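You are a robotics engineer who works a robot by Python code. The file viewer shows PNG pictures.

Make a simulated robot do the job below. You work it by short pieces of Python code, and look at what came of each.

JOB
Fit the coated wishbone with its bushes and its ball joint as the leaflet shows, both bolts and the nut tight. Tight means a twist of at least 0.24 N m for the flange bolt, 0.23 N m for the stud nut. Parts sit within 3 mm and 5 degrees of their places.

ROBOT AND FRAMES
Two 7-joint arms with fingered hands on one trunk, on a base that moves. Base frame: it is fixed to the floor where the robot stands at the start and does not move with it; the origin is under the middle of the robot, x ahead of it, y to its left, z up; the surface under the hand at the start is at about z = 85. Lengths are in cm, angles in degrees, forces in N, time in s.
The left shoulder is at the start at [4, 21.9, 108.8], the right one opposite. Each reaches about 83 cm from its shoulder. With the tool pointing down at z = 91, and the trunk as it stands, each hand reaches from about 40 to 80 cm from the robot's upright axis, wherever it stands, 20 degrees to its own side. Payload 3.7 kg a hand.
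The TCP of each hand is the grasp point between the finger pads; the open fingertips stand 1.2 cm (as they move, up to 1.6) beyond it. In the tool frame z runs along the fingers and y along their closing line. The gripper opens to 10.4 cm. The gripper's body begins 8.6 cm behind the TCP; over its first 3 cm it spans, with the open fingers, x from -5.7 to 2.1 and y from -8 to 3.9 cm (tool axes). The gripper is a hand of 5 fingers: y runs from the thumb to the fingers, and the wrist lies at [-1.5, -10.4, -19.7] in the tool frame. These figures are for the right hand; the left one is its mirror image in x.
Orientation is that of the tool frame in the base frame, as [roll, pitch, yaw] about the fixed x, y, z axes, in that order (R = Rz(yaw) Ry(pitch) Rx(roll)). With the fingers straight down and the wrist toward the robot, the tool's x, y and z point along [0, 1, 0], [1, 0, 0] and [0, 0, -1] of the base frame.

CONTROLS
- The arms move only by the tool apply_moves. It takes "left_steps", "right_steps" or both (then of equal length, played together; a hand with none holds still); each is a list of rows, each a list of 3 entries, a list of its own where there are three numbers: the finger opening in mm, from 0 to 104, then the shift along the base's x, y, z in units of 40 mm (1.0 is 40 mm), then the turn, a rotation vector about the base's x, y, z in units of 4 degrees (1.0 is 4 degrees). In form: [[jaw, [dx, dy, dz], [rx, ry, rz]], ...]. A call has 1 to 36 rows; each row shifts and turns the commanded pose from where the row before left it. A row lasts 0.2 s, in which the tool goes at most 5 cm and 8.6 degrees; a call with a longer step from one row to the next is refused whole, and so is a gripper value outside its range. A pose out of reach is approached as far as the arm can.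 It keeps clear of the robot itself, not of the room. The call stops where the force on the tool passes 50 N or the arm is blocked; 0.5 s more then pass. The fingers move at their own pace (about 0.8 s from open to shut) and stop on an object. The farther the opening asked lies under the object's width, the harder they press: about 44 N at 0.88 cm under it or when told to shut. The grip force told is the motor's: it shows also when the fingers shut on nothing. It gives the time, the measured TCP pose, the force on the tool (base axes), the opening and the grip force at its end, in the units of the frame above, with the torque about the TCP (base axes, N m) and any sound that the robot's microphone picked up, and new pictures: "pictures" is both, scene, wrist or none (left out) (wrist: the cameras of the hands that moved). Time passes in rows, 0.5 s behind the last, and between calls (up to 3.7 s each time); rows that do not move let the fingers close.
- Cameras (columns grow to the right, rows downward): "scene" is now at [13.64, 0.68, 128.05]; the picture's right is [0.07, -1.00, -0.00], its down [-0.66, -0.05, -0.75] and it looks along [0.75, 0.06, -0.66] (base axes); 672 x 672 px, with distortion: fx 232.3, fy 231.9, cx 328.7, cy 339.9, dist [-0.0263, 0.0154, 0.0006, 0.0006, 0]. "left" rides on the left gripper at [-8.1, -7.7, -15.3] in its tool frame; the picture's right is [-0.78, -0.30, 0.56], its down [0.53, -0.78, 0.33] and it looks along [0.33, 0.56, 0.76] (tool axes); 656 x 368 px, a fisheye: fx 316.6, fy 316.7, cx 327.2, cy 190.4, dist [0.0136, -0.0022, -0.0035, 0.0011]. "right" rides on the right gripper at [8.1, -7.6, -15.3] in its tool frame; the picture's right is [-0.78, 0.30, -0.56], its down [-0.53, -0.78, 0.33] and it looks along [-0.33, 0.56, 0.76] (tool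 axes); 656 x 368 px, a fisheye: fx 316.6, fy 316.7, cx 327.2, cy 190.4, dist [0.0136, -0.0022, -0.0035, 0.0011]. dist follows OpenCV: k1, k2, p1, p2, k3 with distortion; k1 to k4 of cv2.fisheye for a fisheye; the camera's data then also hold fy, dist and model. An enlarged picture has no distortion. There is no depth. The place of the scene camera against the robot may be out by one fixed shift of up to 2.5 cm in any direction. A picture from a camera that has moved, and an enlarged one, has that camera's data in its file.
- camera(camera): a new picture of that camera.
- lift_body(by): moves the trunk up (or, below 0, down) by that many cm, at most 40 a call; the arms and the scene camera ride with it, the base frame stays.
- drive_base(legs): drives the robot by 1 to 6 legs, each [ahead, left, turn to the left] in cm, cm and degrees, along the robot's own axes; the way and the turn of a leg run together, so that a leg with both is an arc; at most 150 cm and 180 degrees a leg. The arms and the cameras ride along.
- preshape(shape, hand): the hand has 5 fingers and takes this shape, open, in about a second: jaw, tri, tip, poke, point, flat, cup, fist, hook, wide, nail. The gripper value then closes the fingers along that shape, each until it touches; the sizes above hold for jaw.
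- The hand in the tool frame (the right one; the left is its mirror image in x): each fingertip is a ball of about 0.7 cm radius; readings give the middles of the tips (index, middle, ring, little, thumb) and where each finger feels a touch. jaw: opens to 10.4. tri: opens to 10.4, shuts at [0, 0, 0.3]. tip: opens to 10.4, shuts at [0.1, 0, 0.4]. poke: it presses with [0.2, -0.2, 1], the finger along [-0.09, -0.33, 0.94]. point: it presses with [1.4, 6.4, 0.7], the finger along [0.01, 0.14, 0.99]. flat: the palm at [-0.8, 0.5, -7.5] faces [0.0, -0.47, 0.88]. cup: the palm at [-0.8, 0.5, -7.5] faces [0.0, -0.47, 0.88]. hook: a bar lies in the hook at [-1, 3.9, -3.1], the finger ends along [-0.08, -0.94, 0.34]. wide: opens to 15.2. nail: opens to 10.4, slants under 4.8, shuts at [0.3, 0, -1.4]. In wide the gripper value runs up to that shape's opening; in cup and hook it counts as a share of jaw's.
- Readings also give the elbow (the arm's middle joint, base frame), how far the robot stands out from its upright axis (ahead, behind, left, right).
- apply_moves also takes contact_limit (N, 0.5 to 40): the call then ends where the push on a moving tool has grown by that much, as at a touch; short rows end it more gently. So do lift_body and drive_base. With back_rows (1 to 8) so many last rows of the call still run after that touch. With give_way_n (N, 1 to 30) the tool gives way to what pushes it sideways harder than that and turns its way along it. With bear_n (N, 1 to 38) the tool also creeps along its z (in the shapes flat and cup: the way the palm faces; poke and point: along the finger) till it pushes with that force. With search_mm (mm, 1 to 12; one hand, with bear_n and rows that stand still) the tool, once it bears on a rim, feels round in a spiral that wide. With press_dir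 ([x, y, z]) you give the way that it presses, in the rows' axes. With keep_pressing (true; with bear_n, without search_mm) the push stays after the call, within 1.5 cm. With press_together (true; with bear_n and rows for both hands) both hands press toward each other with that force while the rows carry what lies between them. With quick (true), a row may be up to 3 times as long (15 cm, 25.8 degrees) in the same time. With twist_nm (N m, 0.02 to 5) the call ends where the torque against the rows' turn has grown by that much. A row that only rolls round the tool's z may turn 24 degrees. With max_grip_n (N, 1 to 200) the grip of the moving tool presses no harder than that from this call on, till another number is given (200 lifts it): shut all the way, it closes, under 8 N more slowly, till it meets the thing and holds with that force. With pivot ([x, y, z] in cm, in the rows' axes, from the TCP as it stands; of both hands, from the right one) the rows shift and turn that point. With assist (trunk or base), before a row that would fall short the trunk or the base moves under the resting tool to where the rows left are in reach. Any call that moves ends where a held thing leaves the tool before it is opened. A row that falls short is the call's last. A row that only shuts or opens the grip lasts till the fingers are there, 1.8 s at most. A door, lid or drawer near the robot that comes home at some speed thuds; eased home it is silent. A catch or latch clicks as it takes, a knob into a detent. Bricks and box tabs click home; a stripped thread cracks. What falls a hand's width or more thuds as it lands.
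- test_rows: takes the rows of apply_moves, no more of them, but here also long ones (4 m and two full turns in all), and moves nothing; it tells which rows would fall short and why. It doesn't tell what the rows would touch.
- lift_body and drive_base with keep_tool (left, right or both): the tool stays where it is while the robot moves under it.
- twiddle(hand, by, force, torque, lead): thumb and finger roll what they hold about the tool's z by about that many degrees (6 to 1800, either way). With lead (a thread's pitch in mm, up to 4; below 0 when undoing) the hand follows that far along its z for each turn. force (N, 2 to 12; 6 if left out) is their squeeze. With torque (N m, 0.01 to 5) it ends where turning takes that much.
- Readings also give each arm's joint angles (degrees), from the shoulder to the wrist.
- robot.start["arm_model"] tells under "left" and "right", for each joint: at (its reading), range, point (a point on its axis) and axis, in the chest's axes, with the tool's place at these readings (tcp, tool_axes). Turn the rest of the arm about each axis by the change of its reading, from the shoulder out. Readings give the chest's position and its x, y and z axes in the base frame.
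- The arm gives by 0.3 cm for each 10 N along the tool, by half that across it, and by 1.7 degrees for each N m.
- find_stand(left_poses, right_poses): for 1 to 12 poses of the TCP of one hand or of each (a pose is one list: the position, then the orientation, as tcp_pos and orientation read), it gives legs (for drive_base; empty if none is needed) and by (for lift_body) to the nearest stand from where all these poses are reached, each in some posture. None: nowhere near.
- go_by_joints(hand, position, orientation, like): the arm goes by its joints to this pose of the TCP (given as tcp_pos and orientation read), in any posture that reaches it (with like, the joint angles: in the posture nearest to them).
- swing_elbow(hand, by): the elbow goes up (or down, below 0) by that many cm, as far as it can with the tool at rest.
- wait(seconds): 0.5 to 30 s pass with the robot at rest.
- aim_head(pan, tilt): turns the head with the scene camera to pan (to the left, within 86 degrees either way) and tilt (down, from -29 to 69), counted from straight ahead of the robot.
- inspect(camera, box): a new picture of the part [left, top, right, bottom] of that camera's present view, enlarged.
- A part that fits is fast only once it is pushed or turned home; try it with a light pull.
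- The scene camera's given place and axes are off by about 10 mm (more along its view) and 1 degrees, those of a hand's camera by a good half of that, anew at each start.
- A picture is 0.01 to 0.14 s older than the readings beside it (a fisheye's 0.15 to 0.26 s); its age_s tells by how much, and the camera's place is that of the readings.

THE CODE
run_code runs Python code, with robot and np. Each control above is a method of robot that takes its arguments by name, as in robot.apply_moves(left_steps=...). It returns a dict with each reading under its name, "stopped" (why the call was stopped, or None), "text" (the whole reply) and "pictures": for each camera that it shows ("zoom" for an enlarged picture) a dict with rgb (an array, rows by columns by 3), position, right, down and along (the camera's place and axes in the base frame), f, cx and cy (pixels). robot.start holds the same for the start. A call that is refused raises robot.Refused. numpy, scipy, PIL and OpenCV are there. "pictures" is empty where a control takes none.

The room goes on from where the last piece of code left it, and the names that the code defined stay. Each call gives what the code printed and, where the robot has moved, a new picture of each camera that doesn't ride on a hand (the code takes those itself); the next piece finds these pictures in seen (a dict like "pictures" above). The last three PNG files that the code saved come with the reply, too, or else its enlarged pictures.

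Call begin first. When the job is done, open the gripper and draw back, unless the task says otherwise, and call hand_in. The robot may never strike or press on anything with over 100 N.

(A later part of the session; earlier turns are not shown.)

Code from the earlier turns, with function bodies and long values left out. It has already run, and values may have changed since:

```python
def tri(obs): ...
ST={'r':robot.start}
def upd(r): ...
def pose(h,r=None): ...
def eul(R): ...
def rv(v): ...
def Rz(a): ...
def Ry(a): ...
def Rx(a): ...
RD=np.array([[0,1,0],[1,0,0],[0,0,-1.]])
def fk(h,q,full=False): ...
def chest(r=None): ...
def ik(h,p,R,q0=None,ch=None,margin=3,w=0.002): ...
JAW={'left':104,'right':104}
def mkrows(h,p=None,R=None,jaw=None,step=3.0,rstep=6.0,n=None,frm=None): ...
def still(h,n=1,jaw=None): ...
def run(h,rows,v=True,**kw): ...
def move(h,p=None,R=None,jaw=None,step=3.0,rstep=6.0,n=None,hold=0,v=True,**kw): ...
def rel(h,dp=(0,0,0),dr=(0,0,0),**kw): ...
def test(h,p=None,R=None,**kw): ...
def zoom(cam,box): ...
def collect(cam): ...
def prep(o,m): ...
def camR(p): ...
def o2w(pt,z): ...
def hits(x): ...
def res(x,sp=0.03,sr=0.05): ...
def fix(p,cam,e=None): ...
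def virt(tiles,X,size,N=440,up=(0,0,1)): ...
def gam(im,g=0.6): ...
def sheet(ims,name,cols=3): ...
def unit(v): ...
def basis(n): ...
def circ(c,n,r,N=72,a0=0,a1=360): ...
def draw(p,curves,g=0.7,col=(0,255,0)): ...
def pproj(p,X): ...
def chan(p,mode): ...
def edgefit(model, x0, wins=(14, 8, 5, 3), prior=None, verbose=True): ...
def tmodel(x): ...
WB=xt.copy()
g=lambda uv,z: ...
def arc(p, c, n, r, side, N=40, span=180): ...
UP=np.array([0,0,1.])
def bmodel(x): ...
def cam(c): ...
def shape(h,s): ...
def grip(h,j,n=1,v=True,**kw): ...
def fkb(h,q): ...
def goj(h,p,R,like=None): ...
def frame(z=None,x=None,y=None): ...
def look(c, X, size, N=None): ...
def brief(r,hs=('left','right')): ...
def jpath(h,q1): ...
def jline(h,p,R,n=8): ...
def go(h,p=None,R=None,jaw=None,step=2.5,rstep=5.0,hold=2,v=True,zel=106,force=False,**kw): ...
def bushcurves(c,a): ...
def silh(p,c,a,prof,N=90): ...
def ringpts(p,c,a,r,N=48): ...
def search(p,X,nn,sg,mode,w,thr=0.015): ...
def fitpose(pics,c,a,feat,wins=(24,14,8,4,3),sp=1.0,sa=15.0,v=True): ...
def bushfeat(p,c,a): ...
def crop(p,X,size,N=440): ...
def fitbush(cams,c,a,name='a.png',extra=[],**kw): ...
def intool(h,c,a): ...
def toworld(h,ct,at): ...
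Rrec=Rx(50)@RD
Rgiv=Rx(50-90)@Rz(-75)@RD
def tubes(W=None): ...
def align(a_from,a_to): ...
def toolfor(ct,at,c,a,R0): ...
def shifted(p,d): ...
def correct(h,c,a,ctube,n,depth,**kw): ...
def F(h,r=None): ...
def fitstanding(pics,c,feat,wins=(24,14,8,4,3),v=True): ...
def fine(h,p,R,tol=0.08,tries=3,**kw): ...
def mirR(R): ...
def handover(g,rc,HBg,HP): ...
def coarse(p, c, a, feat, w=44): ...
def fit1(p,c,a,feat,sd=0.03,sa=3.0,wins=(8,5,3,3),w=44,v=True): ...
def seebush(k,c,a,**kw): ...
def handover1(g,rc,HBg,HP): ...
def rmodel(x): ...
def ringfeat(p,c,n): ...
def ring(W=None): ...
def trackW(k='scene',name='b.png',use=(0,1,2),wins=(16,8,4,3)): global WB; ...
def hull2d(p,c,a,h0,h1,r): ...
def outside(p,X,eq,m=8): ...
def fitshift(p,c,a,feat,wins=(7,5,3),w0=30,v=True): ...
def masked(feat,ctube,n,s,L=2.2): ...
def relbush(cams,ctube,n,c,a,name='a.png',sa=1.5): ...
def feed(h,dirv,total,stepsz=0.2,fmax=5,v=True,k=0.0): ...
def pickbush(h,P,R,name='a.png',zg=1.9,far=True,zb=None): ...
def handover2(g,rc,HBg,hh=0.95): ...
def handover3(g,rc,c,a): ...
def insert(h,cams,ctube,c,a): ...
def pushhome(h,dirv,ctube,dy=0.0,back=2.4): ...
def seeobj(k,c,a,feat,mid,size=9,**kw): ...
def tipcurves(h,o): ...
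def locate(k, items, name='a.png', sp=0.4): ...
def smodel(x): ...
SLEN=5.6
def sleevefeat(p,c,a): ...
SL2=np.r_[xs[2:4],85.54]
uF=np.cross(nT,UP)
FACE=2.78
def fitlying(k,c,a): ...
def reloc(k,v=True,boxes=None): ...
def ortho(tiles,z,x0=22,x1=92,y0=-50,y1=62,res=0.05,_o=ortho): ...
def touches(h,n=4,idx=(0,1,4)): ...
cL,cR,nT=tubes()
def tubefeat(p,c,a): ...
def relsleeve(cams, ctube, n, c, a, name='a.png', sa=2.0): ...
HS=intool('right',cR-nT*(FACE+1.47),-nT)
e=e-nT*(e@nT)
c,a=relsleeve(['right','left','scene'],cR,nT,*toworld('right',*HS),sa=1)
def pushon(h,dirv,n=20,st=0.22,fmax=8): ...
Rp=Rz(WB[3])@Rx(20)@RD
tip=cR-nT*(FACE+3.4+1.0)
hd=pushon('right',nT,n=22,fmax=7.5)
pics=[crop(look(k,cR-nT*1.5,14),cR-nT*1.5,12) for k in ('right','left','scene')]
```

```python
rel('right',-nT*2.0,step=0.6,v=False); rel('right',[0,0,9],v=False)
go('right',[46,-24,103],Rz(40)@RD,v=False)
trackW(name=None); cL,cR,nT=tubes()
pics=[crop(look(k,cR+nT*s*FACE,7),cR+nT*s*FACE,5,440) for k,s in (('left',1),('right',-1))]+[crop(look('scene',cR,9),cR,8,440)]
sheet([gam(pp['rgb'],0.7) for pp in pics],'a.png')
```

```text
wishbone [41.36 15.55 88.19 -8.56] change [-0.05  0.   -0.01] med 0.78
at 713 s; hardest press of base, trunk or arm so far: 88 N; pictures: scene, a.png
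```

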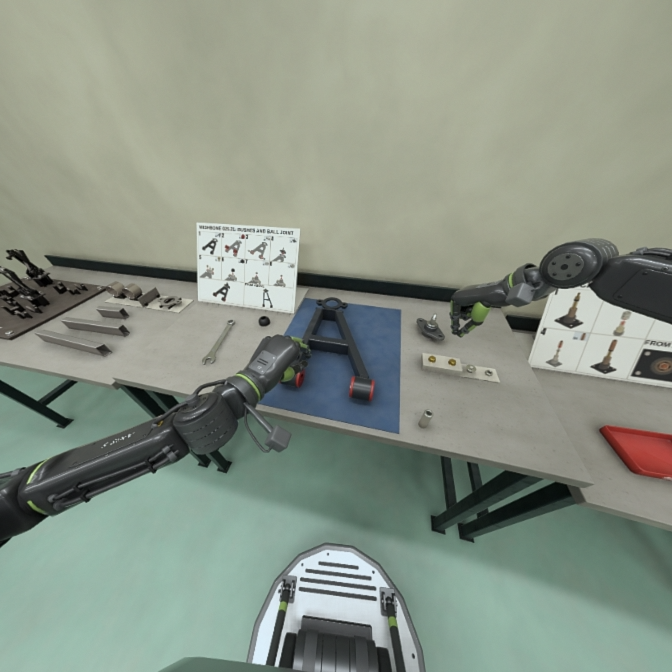

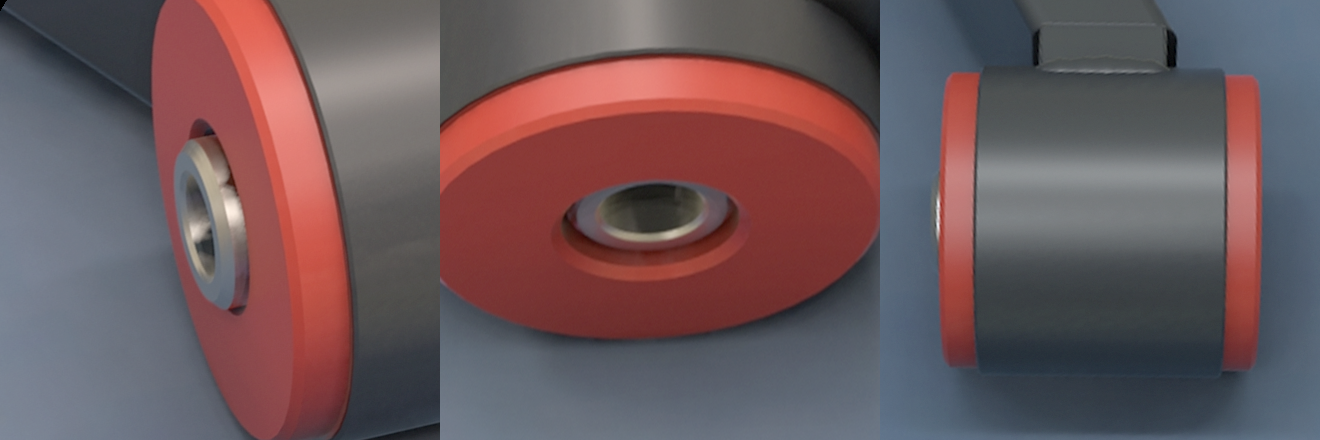

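```python
go('left',[42,14,104],Rz(-15)@Rx(-10)@RD,v=False)
grip('left',12,v=False); r=grip('left',5,v=False); print(r['left_fingertips'])
Rp=Rz(WB[3])@Rx(-18)@RD; tip=cR+nT*(FACE+1.7); pp_=tip-Rp@np.array([-0.05,0,0.33])
go('left',pp_+[0,0,7],Rp,v=False); move('left',pp_,Rp,step=1.0,hold=3,contact_limit=3)
d=locate('left',[(cR,nT,tubefeat,0,10)],name=None,sp=0.1)
pics=[crop(look(k,cR+nT*3,12),cR+nT*3,9) for k in ('left','right','scene')]
sheet([draw(pp,tipcurves('left',pp['position'])+[circ(cR+nT*FACE,nT,0.98,30)]) for pp in pics],'a.png')
p,R=pose('left'); print([ (p+R@np.array(ST['r']['left_fingertips'][i])-cR)@np.c_[uF,nT,UP] for i in (0,4)])
```

```text
elbow raised to [8.16, 47.9, 112.04]
[[-0.24, 0.67, 0.14], [0.83, -0.32, -5.19], [2.53, -0.71, -6.05], [3.66, -0.67, -6.55], [0.01, -0.38, 0.16]]
L p [39.03, 1.4, 88.49] o [-180.0, 18.2, 81.6] F [0.06, -0.16, -0.25] T [-0.01, 0.0, 0.04] open 0.52 grip 0.0 q [75, 32, -98, 102, 39, -50, 86] elb 114
  camera shift [-0.02 -0.01 -0.02] n 201 med 0.49
[array([ 0.78,  4.42, -0.02]), array([-1.27,  4.49,  0.05])]
at 727 s; hardest press of base, trunk or arm so far: 88 N; pictures: scene, a.png
```

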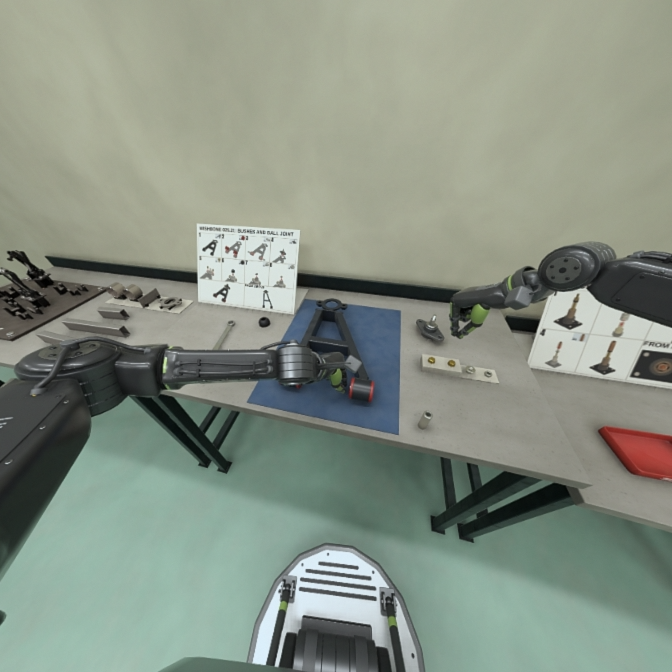

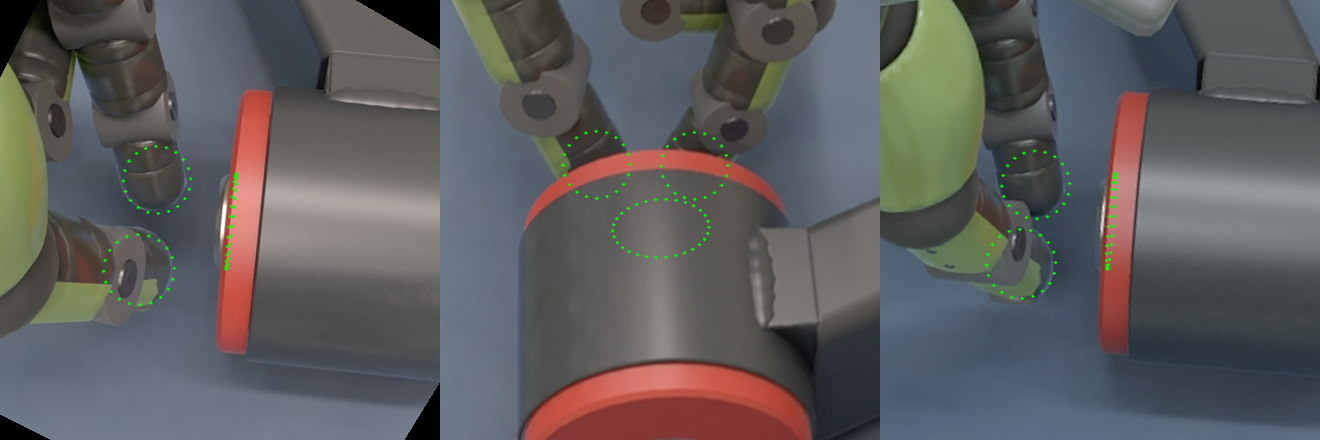

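```python
rel('left',uF*0.2-nT*0.4,hold=3,v=False)
hd=pushon('left',-nT,n=12,st=0.12,fmax=2.2); print(hd, ST['r'].get('left_touch'))
rel('left',nT*1.5,step=0.5,hold=2,v=False)
pics=[crop(look('left',cR+nT*FACE,7),cR+nT*FACE,5,440),crop(look('right',cR-nT*FACE,7),cR-nT*FACE,5,440),crop(look('scene',cR,9),cR,8,440)]
sheet([gam(pp['rgb'],0.7) for pp in pics],'a.png')
```

```text
0.02:-0.0 ; 0.17:-0.5 ; 0.15:-0.2 ; 0.41:-0.3 ; 0.54:-0.5 ; 0.73:-0.9 ; 0.72:-1.8 ; 0.74:-4.0 ;
[] [[-0.42, 0.83, 0.59], None, None, None, None]
STOPPED: stopped in row 3 (left hand): the held thing left the tool; the commanded pose is now the measured one
L p [39.26, 0.6, 88.37] o [179.9, 18.2, 81.6] F [0.2, 0.9, -0.7] T [0.0, 0.0, -0.02] open 0.38 grip 0.2 q [75, 31, -98, 101, 39, -50, 87] elb 114
at 738 s; hardest press of base, trunk or arm so far: 88 N; pictures: scene, a.png
```

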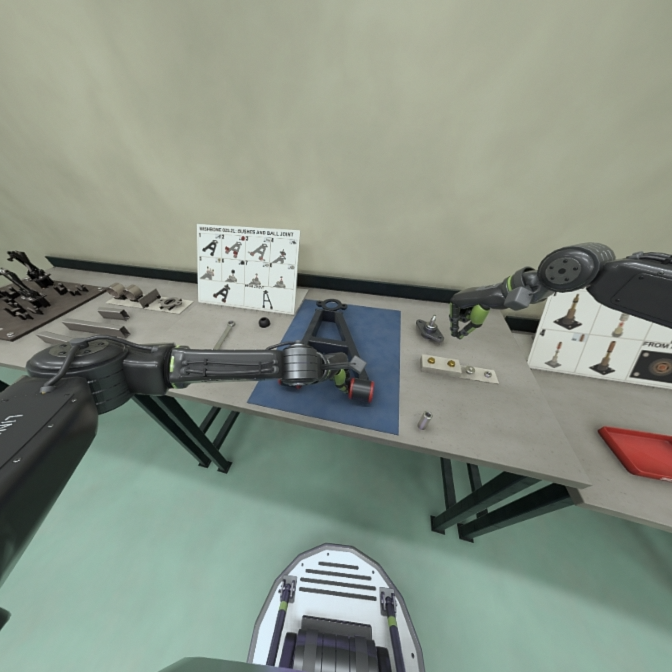

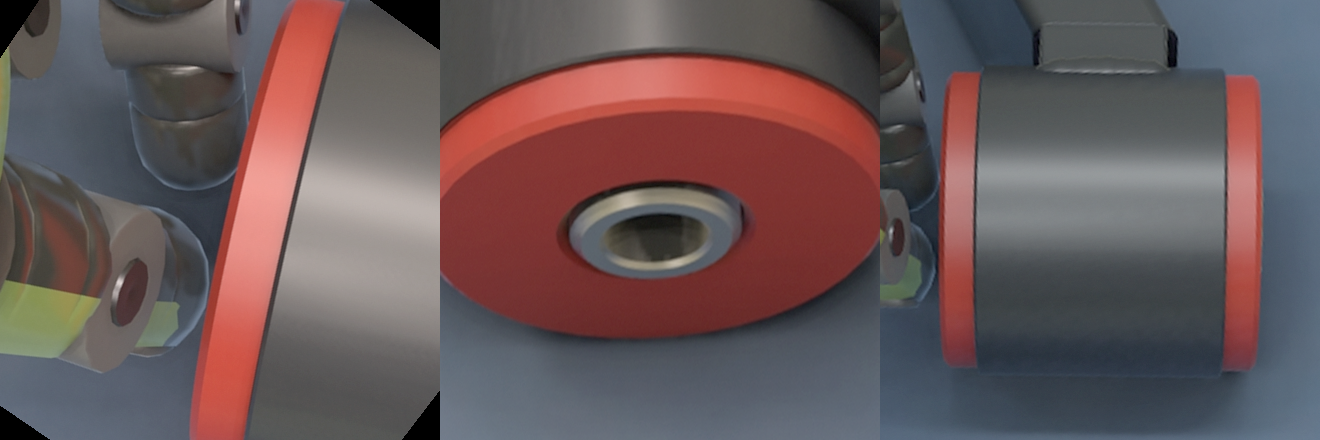

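```python
rel('left',nT*0.8,v=False); rel('left',[0,0,12],v=False)
go('left',[36,22,110],Rx(-25)@RD,v=False); shape('left','tri'); grip('left',44,v=False)
shape('right','tri')
RG=Rz(10)@RD; top=SL2+[0,0,SLEN]
go('right',top+[0,0,9],RG,jaw=40,v=False)
move('right',top+[0,0,2.0],RG,step=1.2,hold=3,contact_limit=3,v=False)
xx,o0=reloc('right'); 
d=locate('right',[(SL2,UP,sleevefeat,2.8,8)],sp=0.2)
p,R=pose('right'); print('top in tool',R.T@(top-p-d),R.T@(top-p-xx[:3]),ST['r']['right_fingertips'])
```

```text
reloc right n 196 shift [ 0.05 -0.    0.12] rot [-0.05  0.01  0.02] sd [0.01 0.01 0.01 0.01 0.01 0.01] spread [13.24 24.9 ]
  camera shift [ 0.1  -0.05  0.07] n 164 med 0.56
top in tool [-0.04  0.24  2.13] [-0.1   0.29  2.18] [[0.91, 2.69, 0.53], [-0.92, 2.69, 0.38], [-2.45, -0.7, -5.59], [-3.54, -0.78, -6.22], [0.01, -2.85, 0.31]]
at 755 s; hardest press of base, trunk or arm so far: 88 N; pictures: scene, a.png
```

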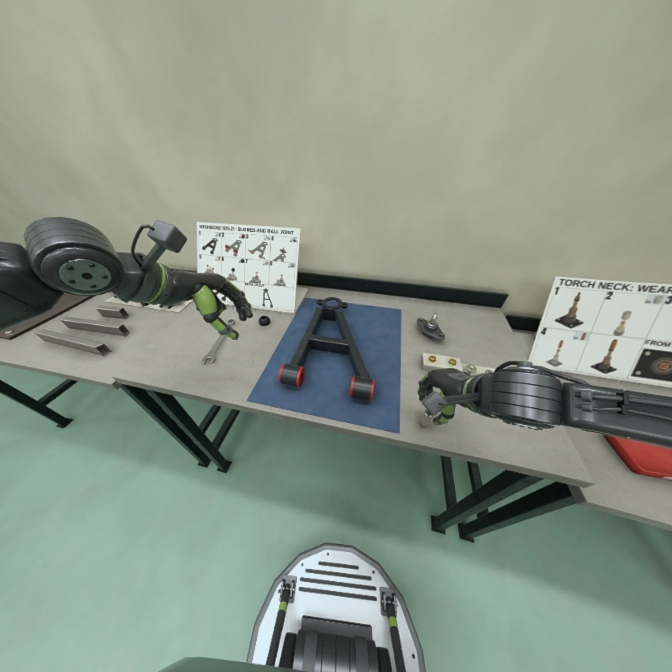

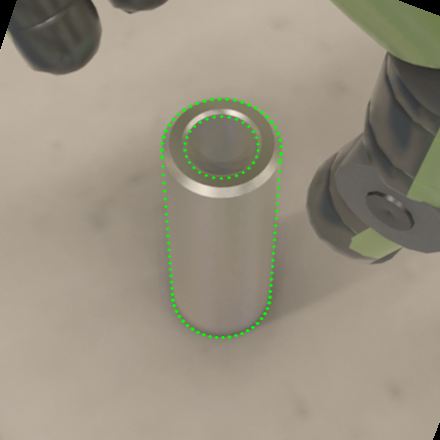

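```python
want=np.array([0,0.1,-0.7]); tgt=top-d-RG@want
move('right',tgt,RG,step=0.6,hold=3,contact_limit=2,v=False); fine('right',tgt,RG,tol=0.08,tries=3)
d=locate('right',[(SL2,UP,sleevefeat,2.8,8)],sp=0.2,name=None); p,R=pose('right'); print('top in tool',R.T@(top-p-d))
grip('right',23,v=False); grip('right',4,max_grip_n=6,v=False); T=touches('right',2)
grip('right',0,max_grip_n=14,v=False); T=touches('right',2)
rel('right',[0,0,0.8],step=0.3,hold=3,v=False); T=touches('right',4)
c,a,im=seeobj('right',*toworld('right',np.array([0,0.1,4.9]),np.array([0,0,-1.])),sleevefeat,2.8,sa=3,sd=0.05); print(intool('right',c,a))
c2,a2,im2=seeobj('scene',*toworld('right',np.array([0,0.1,4.9]),np.array([0,0,-1.])),sleevefeat,2.8,sa=3,sd=0.05); print(intool('right',c2,a2)); sheet([im,im2],'a.png',2)
```

```text
camera shift [ 0.13 -0.01  0.28] n 169 med 0.72
top in tool [-0.02  0.1  -0.32]
  touch [[0.46, 0.82, 0.3], [-0.59, 1.01, 0.38], [0.02, -0.9, 0.29]] tips [[0.86, 1.2, 0.34], [-0.86, 1.4, 0.42], [0.04, -1.46, 0.34]] open 1.35 grip 4.4 F [0.34 0.16 0.15] 
  touch [[0.44, 0.82, 0.25], [-0.6, 1.02, 0.38], [0.01, -0.78, 0.28]] tips [[0.83, 1.06, 0.34], [-0.9, 1.43, 0.35], [0.13, -1.41, 0.32]] open 1.36 grip 10.1 F [-0.01 -0.18 -0.19] 
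  touch [[0.49, 0.79, 0.4], [-0.62, 1.04, 0.4], [0.0, -0.79, 0.28]] tips [[0.89, 1.06, 0.45], [-0.83, 1.35, 0.4], [0.03, -1.32, 0.24]] open 1.1 grip 13.7 F [-0.32  0.3  -0.85] 
  fit1 n 158 med 0.29 moved [-0.07  0.05 -0.13] tilt 1.9
(array([0.06, 0.04, 5.03]), array([-0.  ,  0.03, -1.  ]))
  fit1 n 83 med 0.26 moved [-0.02 -0.01  0.01] tilt 1.2
(array([-0.01,  0.08,  4.89]), array([ 0.02, -0.  , -1.  ]))
at 768 s; hardest press of base, trunk or arm so far: 88 N; pictures: scene, a.png
```

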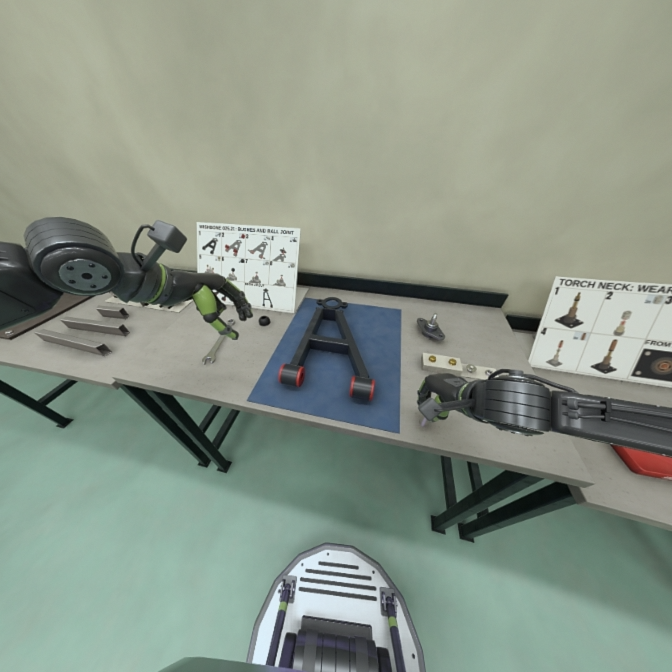

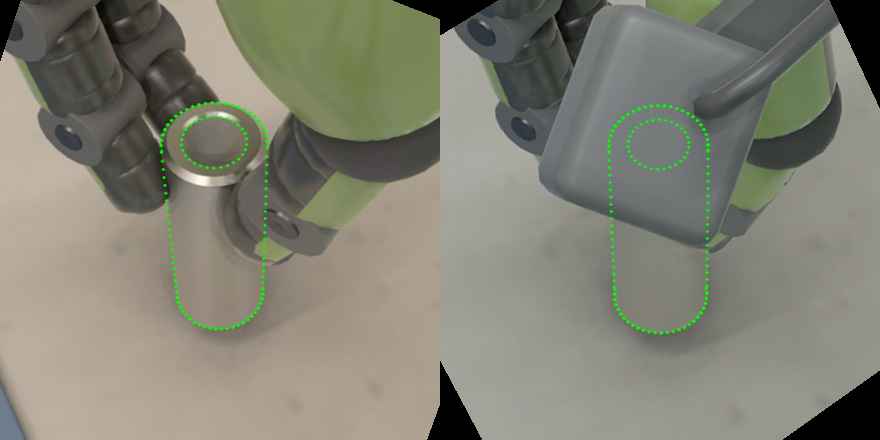

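```python
HSg=(np.array([-0.1,0.1,5.02]),np.array([0,0.015,-1.]))
rel('right',[0,0,10],step=1.2,hold=0,v=False)
go('right',[44,-8,104],Rz(35)@RD,step=1.5,rstep=3,v=False); T=touches('right',2)
Rg=mirR(Rgiv); Rr=mirR(Rrec)
print(jline('right',[46,0,104],Rg,3).round(0))
go('right',[46,0,104],Rg,step=1.5,rstep=3); T=touches('right',2)
c,a=toworld('right',*HSg); Rr=align(-Rr[:,0],a)@Rr; want=np.array([1.45,0,0.25]); tgt=c-Rr@want
print(jline('left',tgt-Rr[:,2]*9,Rr,3).round(0), tgt)
```

```text
touch [[0.42, 0.76, 0.32], [-0.58, 1.03, 0.38], [-0.11, -0.8, 0.3]] tips [[0.91, 1.14, 0.32], [-0.87, 1.38, 0.44], [-0.03, -1.3, 0.27]] open 1.17 grip 13.7 F [-0.1   0.6  -0.67] 
[[ 85.  39. -83.  92.  88. -45.   6.   0.   0. 119.]
 [ 72.  36. -68.  84. 107. -43. -26.   0.   0. 113.]
 [ 62.  26. -54.  69. 123. -55. -56.   0.   0. 108.]]
R p [45.91, 0.05, 104.1] o [140.8, -9.8, 168.8] F [0.01, -0.2, -0.93] T [-0.01, 0.01, 0.0] open 1.03 grip 14.3 q [64, 27, -57, 68, 127, -54, -58] elb 109
   right_touch : [[0.42, 0.8, 0.41], [-0.61, 1.04, 0.47], None, None, [0.01, -0.76, 0.26]]
  touch [[0.5, 0.79, 0.4], [-0.57, 1.0, 0.44], [0.04, -0.77, 0.32]] tips [[0.89, 1.16, 0.41], [-0.98, 1.35, 0.44], [-0.07, -1.25, 0.28]] open 1.03 grip 13.7 F [ 0.01 -0.02 -0.63] 
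[[ 92.  65. -84. 112.  82. -50.  63.   0.   0. 121.]
 [ 87.  58. -84. 106.  82. -41.  66.   0.   0. 120.]
 [ 82.  51. -83.  98.  84. -33.  66.   0.   0. 118.]] [ 46.01   2.6  101.6 ]
at 782 s; hardest press of base, trunk or arm so far: 88 N; pictures: scene
```

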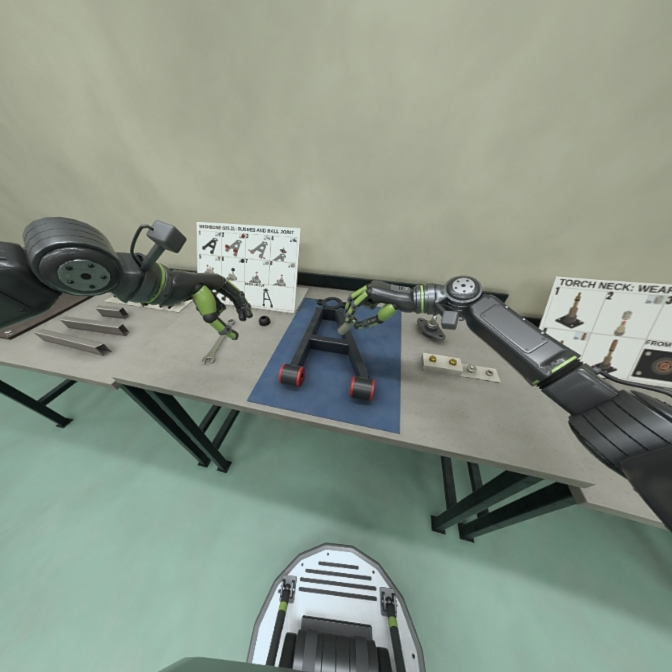

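```python
rel('right',[-3,0,3],step=1.0,hold=2,v=False)
c,a=toworld('right',*HSg); tgt=c-Rr@want
go('left',tgt-Rr[:,2]*9,Rr,jaw=44,v=False)
move('left',tgt-Rr[:,2]*2.0,Rr,step=1.2,hold=3,contact_limit=3)
def multi(cams,c,a,feat,mid,size=9,name='a.png',h='left',**kw):
    ims=[];out=[]
    for k in cams:
        c_,a_,im=seeobj(k,c,a,feat,mid,size,v=False,**kw); ims.append(im); out.append((c_,a_)); print(' ',k,intool(h,c_,a_))
    sheet(ims,name,len(ims)); return out
o=multi(['left','right','scene'],c,a,sleevefeat,2.8,sa=2,sd=0.05)
```

```text
L p [43.06, 3.99, 105.29] o [-179.0, 50.7, 90.8] F [0.18, -0.21, -0.03] T [-0.02, 0.01, -0.02] open 4.38 grip 0.0 q [81, 47, -84, 106, 65, -34, 86] elb 116
   right_touch : [[0.49, 0.74, 0.45], [-0.61, 1.03, 0.46], None, None, [-0.06, -0.72, 0.35]]
  left (array([0.94, 0.13, 1.97]), array([-1.  , -0.02, -0.  ]))
  right (array([1.26, 0.06, 2.06]), array([-1.  , -0.03, -0.04]))
  scene (array([1.04, 0.1 , 2.16]), array([-1.  , -0.04, -0.04]))
at 789 s; hardest press of base, trunk or arm so far: 88 N; pictures: scene, a.png
```

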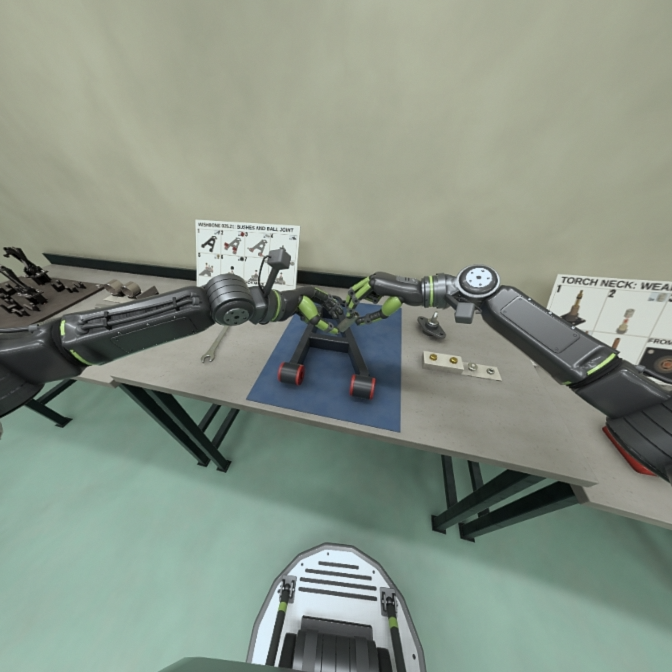

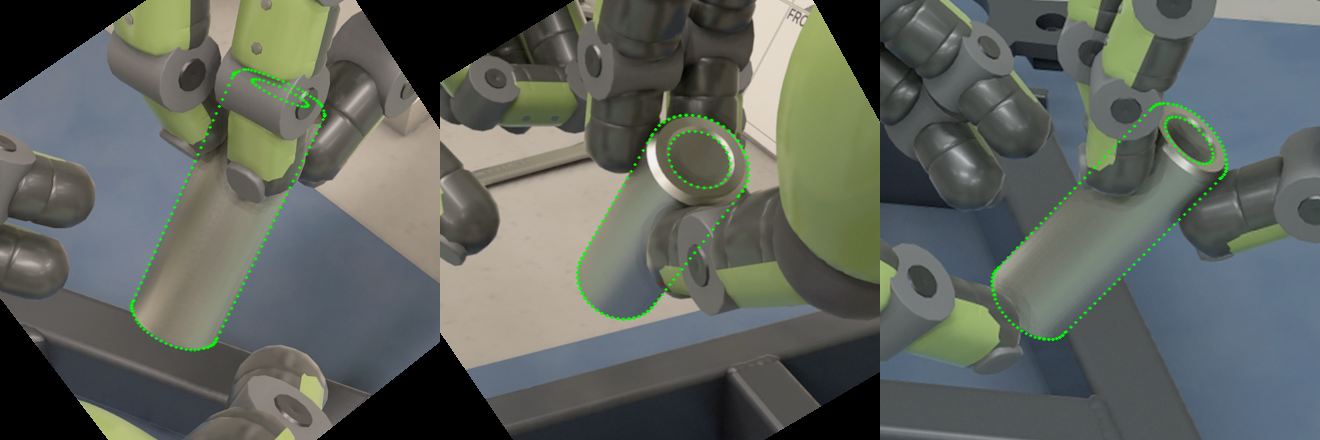

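```python
p,R=pose('left'); tgt=p+R@np.array([-0.45,0.08,1.72])
move('left',tgt,R,step=0.6,hold=3,contact_limit=2,v=False); fine('left',tgt,R,tol=0.08,tries=3)
o=multi(['left','right','scene'],c,a,sleevefeat,2.8,sa=2,sd=0.05)
grip('left',24,v=False); grip('left',6,max_grip_n=14,v=False); T=touches('left',4); print('F tool',pose('left')[1].T@F('left'),'sep',(T[0,1]+T[1,1])/2-T[2,1])
```

```text
left (array([1.42, 0.08, 0.54]), array([-0.99,  0.02,  0.1 ]))
  right (array([ 1.61, -0.03,  0.55]), array([-1.  , -0.03, -0.04]))
  scene (array([ 1.47, -0.18,  0.54]), array([-1.  ,  0.01, -0.02]))
  touch [[-0.91, 0.98, 0.46], [0.8, 0.88, 0.71], [-0.02, -0.78, 0.42]] tips [[-0.91, 1.4, 0.43], [0.91, 1.31, 0.27], [0.02, -1.3, 0.17]] open 1.3 grip 14.0 F [2.32 1.34 0.63] 
F tool [ 0.34  2.32 -1.45] sep 1.7125
at 798 s; hardest press of base, trunk or arm so far: 88 N; pictures: scene, a.png
```

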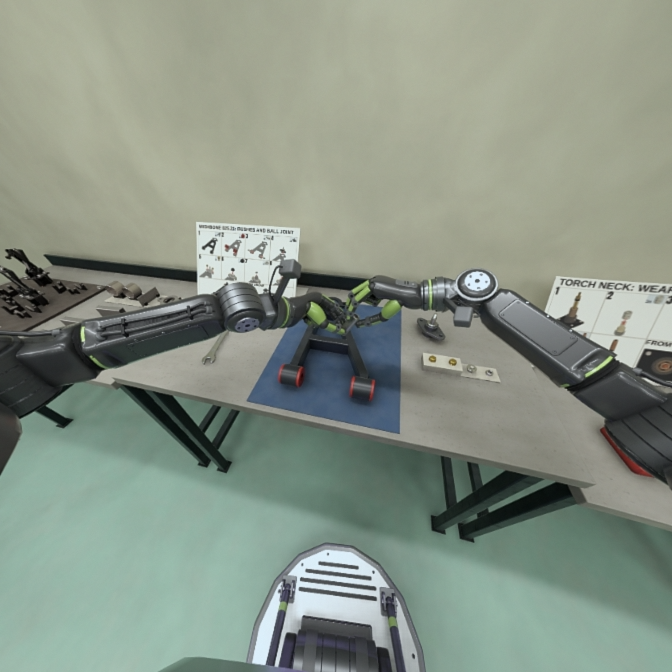

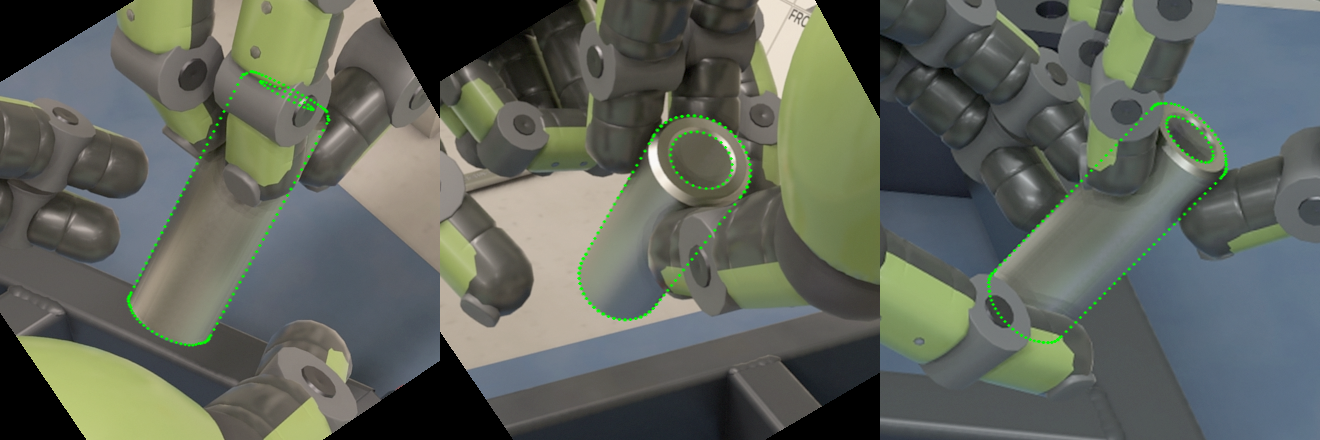

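```python
grip('left',36,v=False); T=touches('right',2)
o=multi(['left','right','scene'],c,a,sleevefeat,2.8,sa=3,sd=0.05,name='b.png')
def atx0(h,c,a):
    ct,at=intool(h,c,a); return ct-at*ct[0]/at[0]
m=np.mean([atx0('left',*x) for x in o[1:]],0); print(m, [atx0('left',*x) for x in o])
p,R=pose('left'); tgt=p+R@(m-np.array([0,0,0.15])+[0,0.05,0])
fine('left',tgt,R,tol=0.06,tries=4)
o=multi(['left','right','scene'],c,a,sleevefeat,2.8,sa=3,sd=0.05)
grip('left',24,v=False); grip('left',6,max_grip_n=14,v=False); T=touches('left',4); print('F tool',pose('left')[1].T@F('left'),'sep',(T[0,1]+T[1,1])/2-T[2,1])
```

```text
touch [[0.52, 0.7, 0.29], [-0.78, 0.98, 0.36], [-0.08, -0.76, 0.3]] tips [[0.94, 0.96, 0.38], [-1.0, 1.5, 0.41], [-0.1, -1.31, 0.18]] open 1.25 grip 13.6 F [-0.2   0.45 -0.98] 
  left (array([ 1.39, -0.02,  0.55]), array([-0.99,  0.07,  0.09]))
  right (array([ 1.64, -0.12,  0.61]), array([-1.  ,  0.01, -0.06]))
  scene (array([ 1.53, -0.01,  0.24]), array([-1.  ,  0.03,  0.04]))
[ 0.   -0.04  0.4 ] [array([0.  , 0.08, 0.68]), array([ 0.  , -0.1 ,  0.51]), array([0.  , 0.03, 0.3 ])]
  left (array([1.47, 0.04, 0.35]), array([-0.99,  0.05,  0.09]))
  right (array([ 1.64, -0.12,  0.37]), array([-1.  ,  0.  , -0.05]))
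  scene (array([ 1.46, -0.21,  0.39]), array([-1.  ,  0.04, -0.03]))
  touch [[-0.89, 1.0, 0.57], [0.8, 0.91, 0.52], [-0.04, -0.9, 0.4]] tips [[-0.88, 1.46, 0.54], [0.79, 1.39, 0.51], [-0.02, -1.39, 0.27]] open 1.21 grip 13.5 F [2.54 1.28 0.24] 
F tool [ 0.61  2.54 -1.15] sep 1.84875
at 809 s; hardest press of base, trunk or arm so far: 88 N; pictures: scene, b.png, a.png
```

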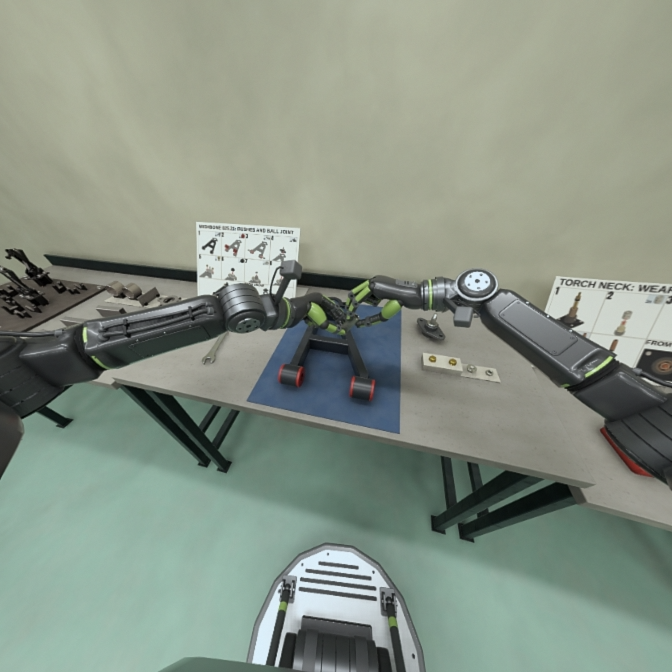

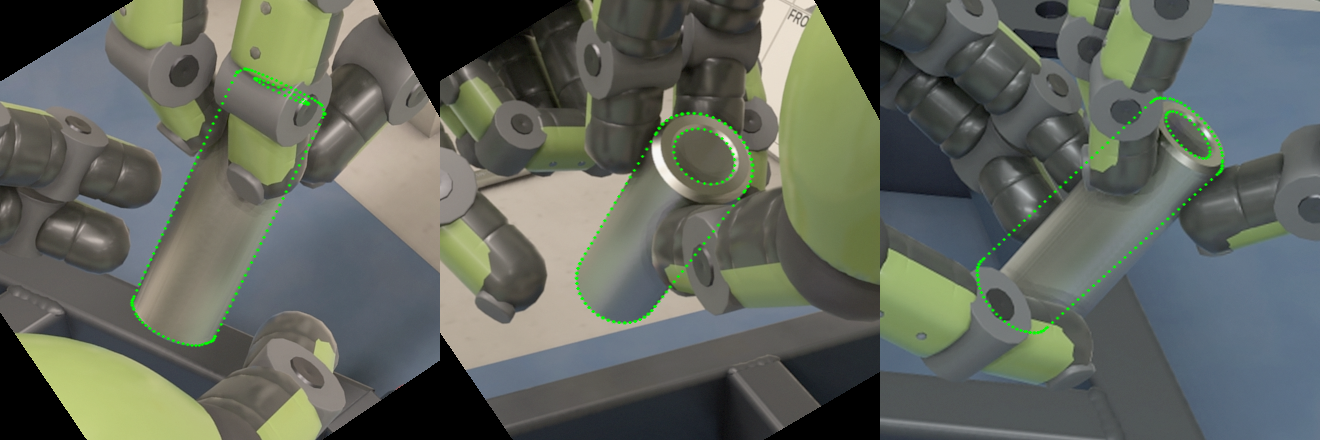

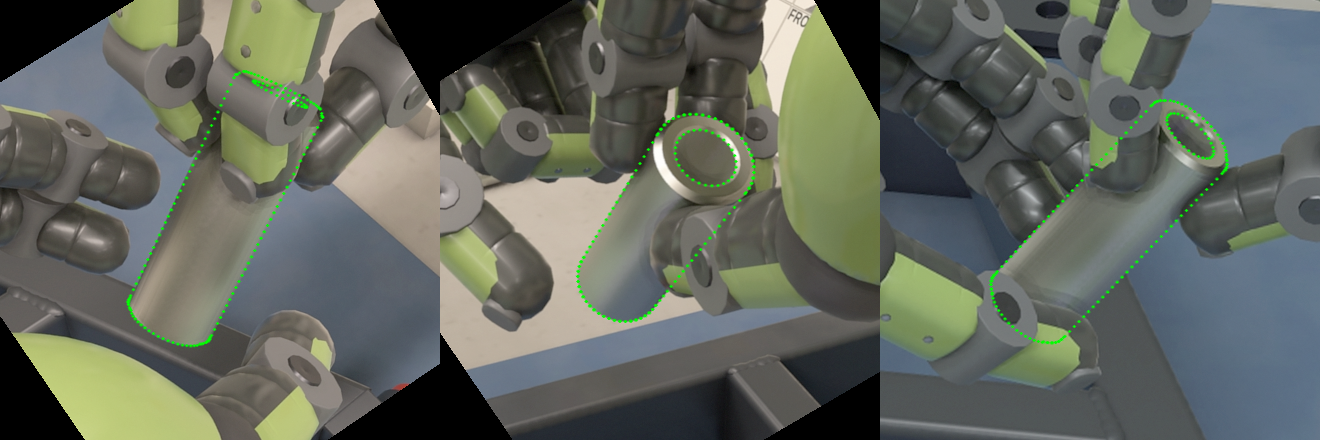

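```python
grip('left',30,v=False); T=touches('right',2); print('F tool',pose('left')[1].T@F('left'))
p,R=pose('left'); fine('left',p+R@np.array([0,0.05,0.22]),R,tol=0.05,tries=4); print(R.T@(pose('left')[0]-p))
grip('left',23,v=False); grip('left',6,max_grip_n=14,v=False); T=touches('left',4); print('F tool',pose('left')[1].T@F('left'),'sep',(T[0,1]+T[1,1])/2-T[2,1])
o=multi(['left','right','scene'],c,a,sleevefeat,2.8,sa=3,sd=0.05)
```

```text
touch [[0.41, 0.72, 0.34], [-0.62, 0.98, 0.36], [-0.11, -0.86, 0.29]] tips [[0.76, 1.06, 0.5], [-0.92, 1.34, 0.36], [-0.1, -1.31, 0.19]] open 1.15 grip 13.9 F [ 0.42  0.12 -0.64] 
F tool [0.32 0.28 0.27]
[-0.04  0.06  0.35]
  touch [[-0.82, 0.98, 0.22], [0.9, 0.98, 0.19], [-0.09, -0.92, 0.14]] tips [[-0.93, 1.38, 0.41], [0.84, 1.52, 0.31], [-0.13, -1.43, 0.21]] open 1.85 grip 14.1 F [-0.29 -0.62 -0.08] 
F tool [-0.33 -0.29  0.53] sep 1.90375
  left (array([ 1.42, -0.1 , -0.12]), array([-0.99,  0.09,  0.12]))
  right (array([ 1.69, -0.15, -0.02]), array([-1.  , -0.01, -0.04]))
  scene (array([ 1.54, -0.35, -0.04]), array([-1.  ,  0.06, -0.01]))
at 819 s; hardest press of base, trunk or arm so far: 88 N; pictures: scene, a.png
```

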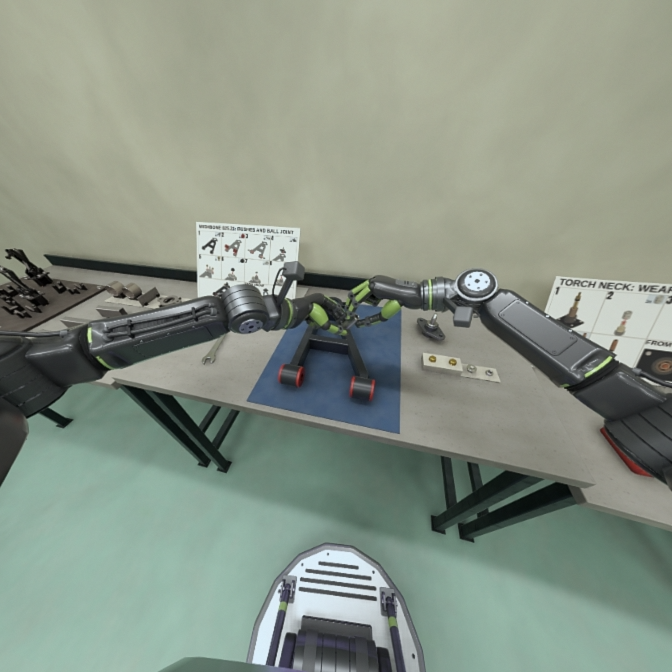

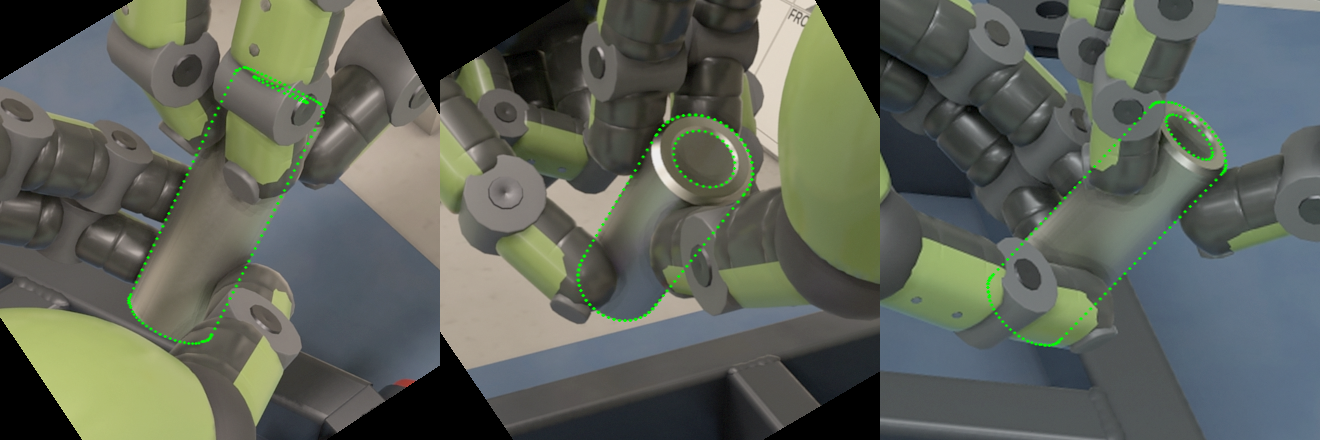

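```python
grip('right',21,v=False); T=touches('left',4); print('sep',(T[0,1]+T[1,1])/2-T[2,1])
upd(robot.wait(seconds=3)); T=touches('left',3); sep=(T[0,1]+T[1,1])/2-T[2,1]; print('sep',sep); assert sep>1.8
grip('right',34,v=False)
p,R=pose('right'); move('right',p-R[:,2]*7,R,step=1.0,hold=1,contact_limit=3,v=False)
go('right',[38,-22,110],Rz(35)@RD,v=False)
ct,at=np.array([-4.1,0.0,0.0]),np.array([1.,0,0])
o=multi(['left','scene'],*toworld('left',ct,at),sleevefeat,2.8,sa=3,sd=0.05); T=touches('left',3)
```

```text
touch [[-0.78, 0.98, 0.2], [0.8, 1.11, 0.17], [-0.06, -0.91, 0.1]] tips [[-0.93, 1.38, 0.41], [0.84, 1.52, 0.31], [-0.13, -1.43, 0.21]] open 1.85 grip 13.6 F [-0.34  0.12  0.33] 
sep 1.9537499999999999
  touch [[-0.84, 1.01, 0.21], [0.89, 1.06, 0.17], [-0.06, -0.9, 0.1]] tips [[-0.96, 1.46, 0.41], [0.91, 1.56, 0.4], [-0.08, -1.39, 0.18]] open 1.8 grip 14.0 F [ 0.49 -0.26 -0.26] 
sep 1.9333333333333333
  left (array([-4.06, -0.09,  0.06]), array([1.  , 0.03, 0.04]))
  scene (array([-3.98, -0.09, -0.  ]), array([ 1.  , -0.06,  0.  ]))
  touch [[-0.9, 1.01, 0.22], [0.95, 1.06, 0.14], [-0.01, -0.9, 0.11]] tips [[-0.96, 1.46, 0.41], [0.91, 1.51, 0.3], [0.0, -1.4, 0.27]] open 1.86 grip 14.1 F [ 0.1  -0.03 -0.26]
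at 838 s; hardest press of base, trunk or arm so far: 88 N; pictures: scene, a.png
```

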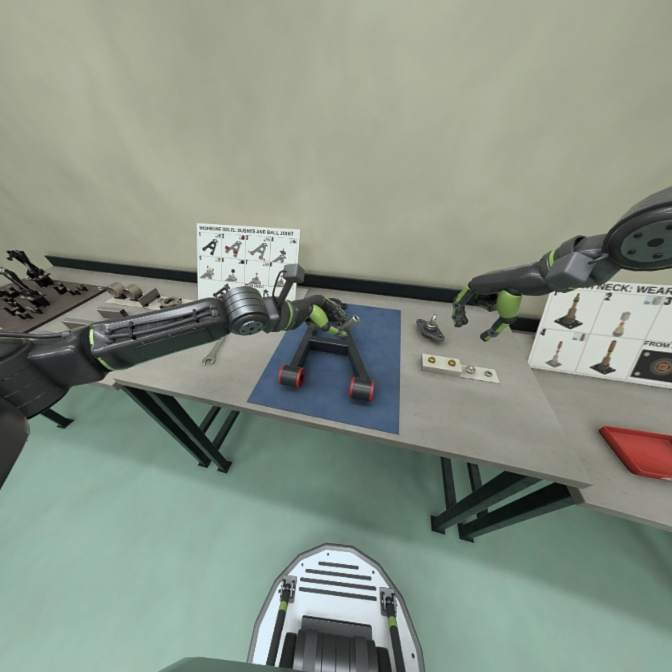

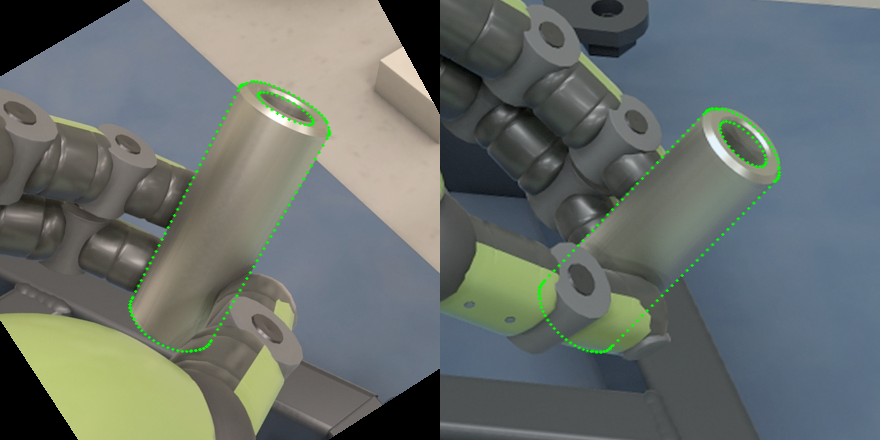

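```python
HS=(np.array([-4.05,-0.06,0.03]),unit([1,0.01,0.0]))
cL,cR,nT=tubes(); uF=np.cross(nT,UP)
pI,RI=toolfor(*HS,cL+nT*(FACE+1.3),nT,Rz(WB[3])@RD)
go('left',pI+[0,0,9],RI,step=1.5,rstep=3,v=False); T=touches('left',2)
move('left',pI,RI,step=0.8,hold=3,contact_limit=3)
RV=Rz(12)@Ry(-45)@RD; pV=np.array([38,1,101.])
J=jline('right',pV,RV,4); print(J.round(0))
if J[:,5].max()<-22: go('right',pV,RV)
c,a=relsleeve(['left','right','scene'],cL,nT,*toworld('left',*HS),sa=1); print(intool('left',c,a))
def ideal(cams,ct,s,gap,name='b.png'):
    ims=[]; ci=ct-nT*s*(FACE+gap); mid=ci-nT*s*1.0
    for k in cams:
        full=cam(k); pl=fitshift(crop(look(k,(ct+ci)/2,14,full),(ct+ci)/2,14,600),ct,nT,tubefeat,v=False); dsh=pl['position']-full['position']
        pic=shifted(crop(look(k,mid,8,full),mid,7,520),dsh); ims.append(draw(pic,[f[0] for f in sleevefeat(pic,ci,-nT*s)],g=0.7))
    sheet(ims,name,len(ims))
ideal(['left','right'],cL,-1,(c-cL)@nT-FACE)
```

```text
touch [[-0.86, 1.01, 0.22], [0.85, 1.09, 0.23], [-0.07, -0.91, 0.1]] tips [[-0.77, 1.51, 0.4], [0.84, 1.56, 0.36], [-0.04, -1.4, 0.22]] open 1.74 grip 14.2 F [-0.3  -0.05 -0.06] 
L p [42.73, 23.66, 87.98] o [179.7, 0.0, 82.0] F [0.05, -0.06, -0.03] T [-0.01, 0.04, 0.02] open 1.76 grip 13.6 q [81, 53, -102, 100, 48, -47, 58] elb 117
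   left_touch : [[-0.74, 1.06, 0.21], [0.9, 0.93, 0.22], None, None, [0.02, -0.93, 0.13]]
[[ 85.  60. -75. 120.  66. -60.  35.   0.   0. 120.]
 [ 75.  52. -74. 128.  35. -63.  58.   0.   0. 116.]
 [ 64.  40. -77. 130.   5. -73.  72.   0.   0. 110.]
 [ 56.  27. -84. 123. -21. -82.  81.   0.   0. 105.]]
R p [38.15, 1.16, 100.97] o [135.1, 0.2, 101.8] F [-0.11, 0.1, 0.05] T [0.03, -0.02, -0.01] open 3.35 grip 0.0 q [60, 26, -88, 122, -21, -84, 84] elb 106
   left_touch : [[-0.77, 0.98, 0.25], [0.89, 0.94, 0.22], None, None, [-0.01, -0.84, 0.05]]
  shift [ 0.06 -0.11  0.04] n 134 med 0.30
  shift [ 0.07 -0.12  0.02] n 254 med 1.14
  shift [ 0.   -0.05 -0.01] n 238 med 1.37
  fit n 289 med px 0.78 c [42.23 19.75 88.12] a [0.157, 0.987, -0.026]
  tip offset: fwd 0.24 up -0.07 depth -1.50 | axis dev fwd -0.5 up 1.5 deg
(array([-3.98, -0.  , -0.  ]), array([1.  , 0.02, 0.02]))
at 853 s; hardest press of base, trunk or arm so far: 88 N; pictures: scene, a.png, b.png
```

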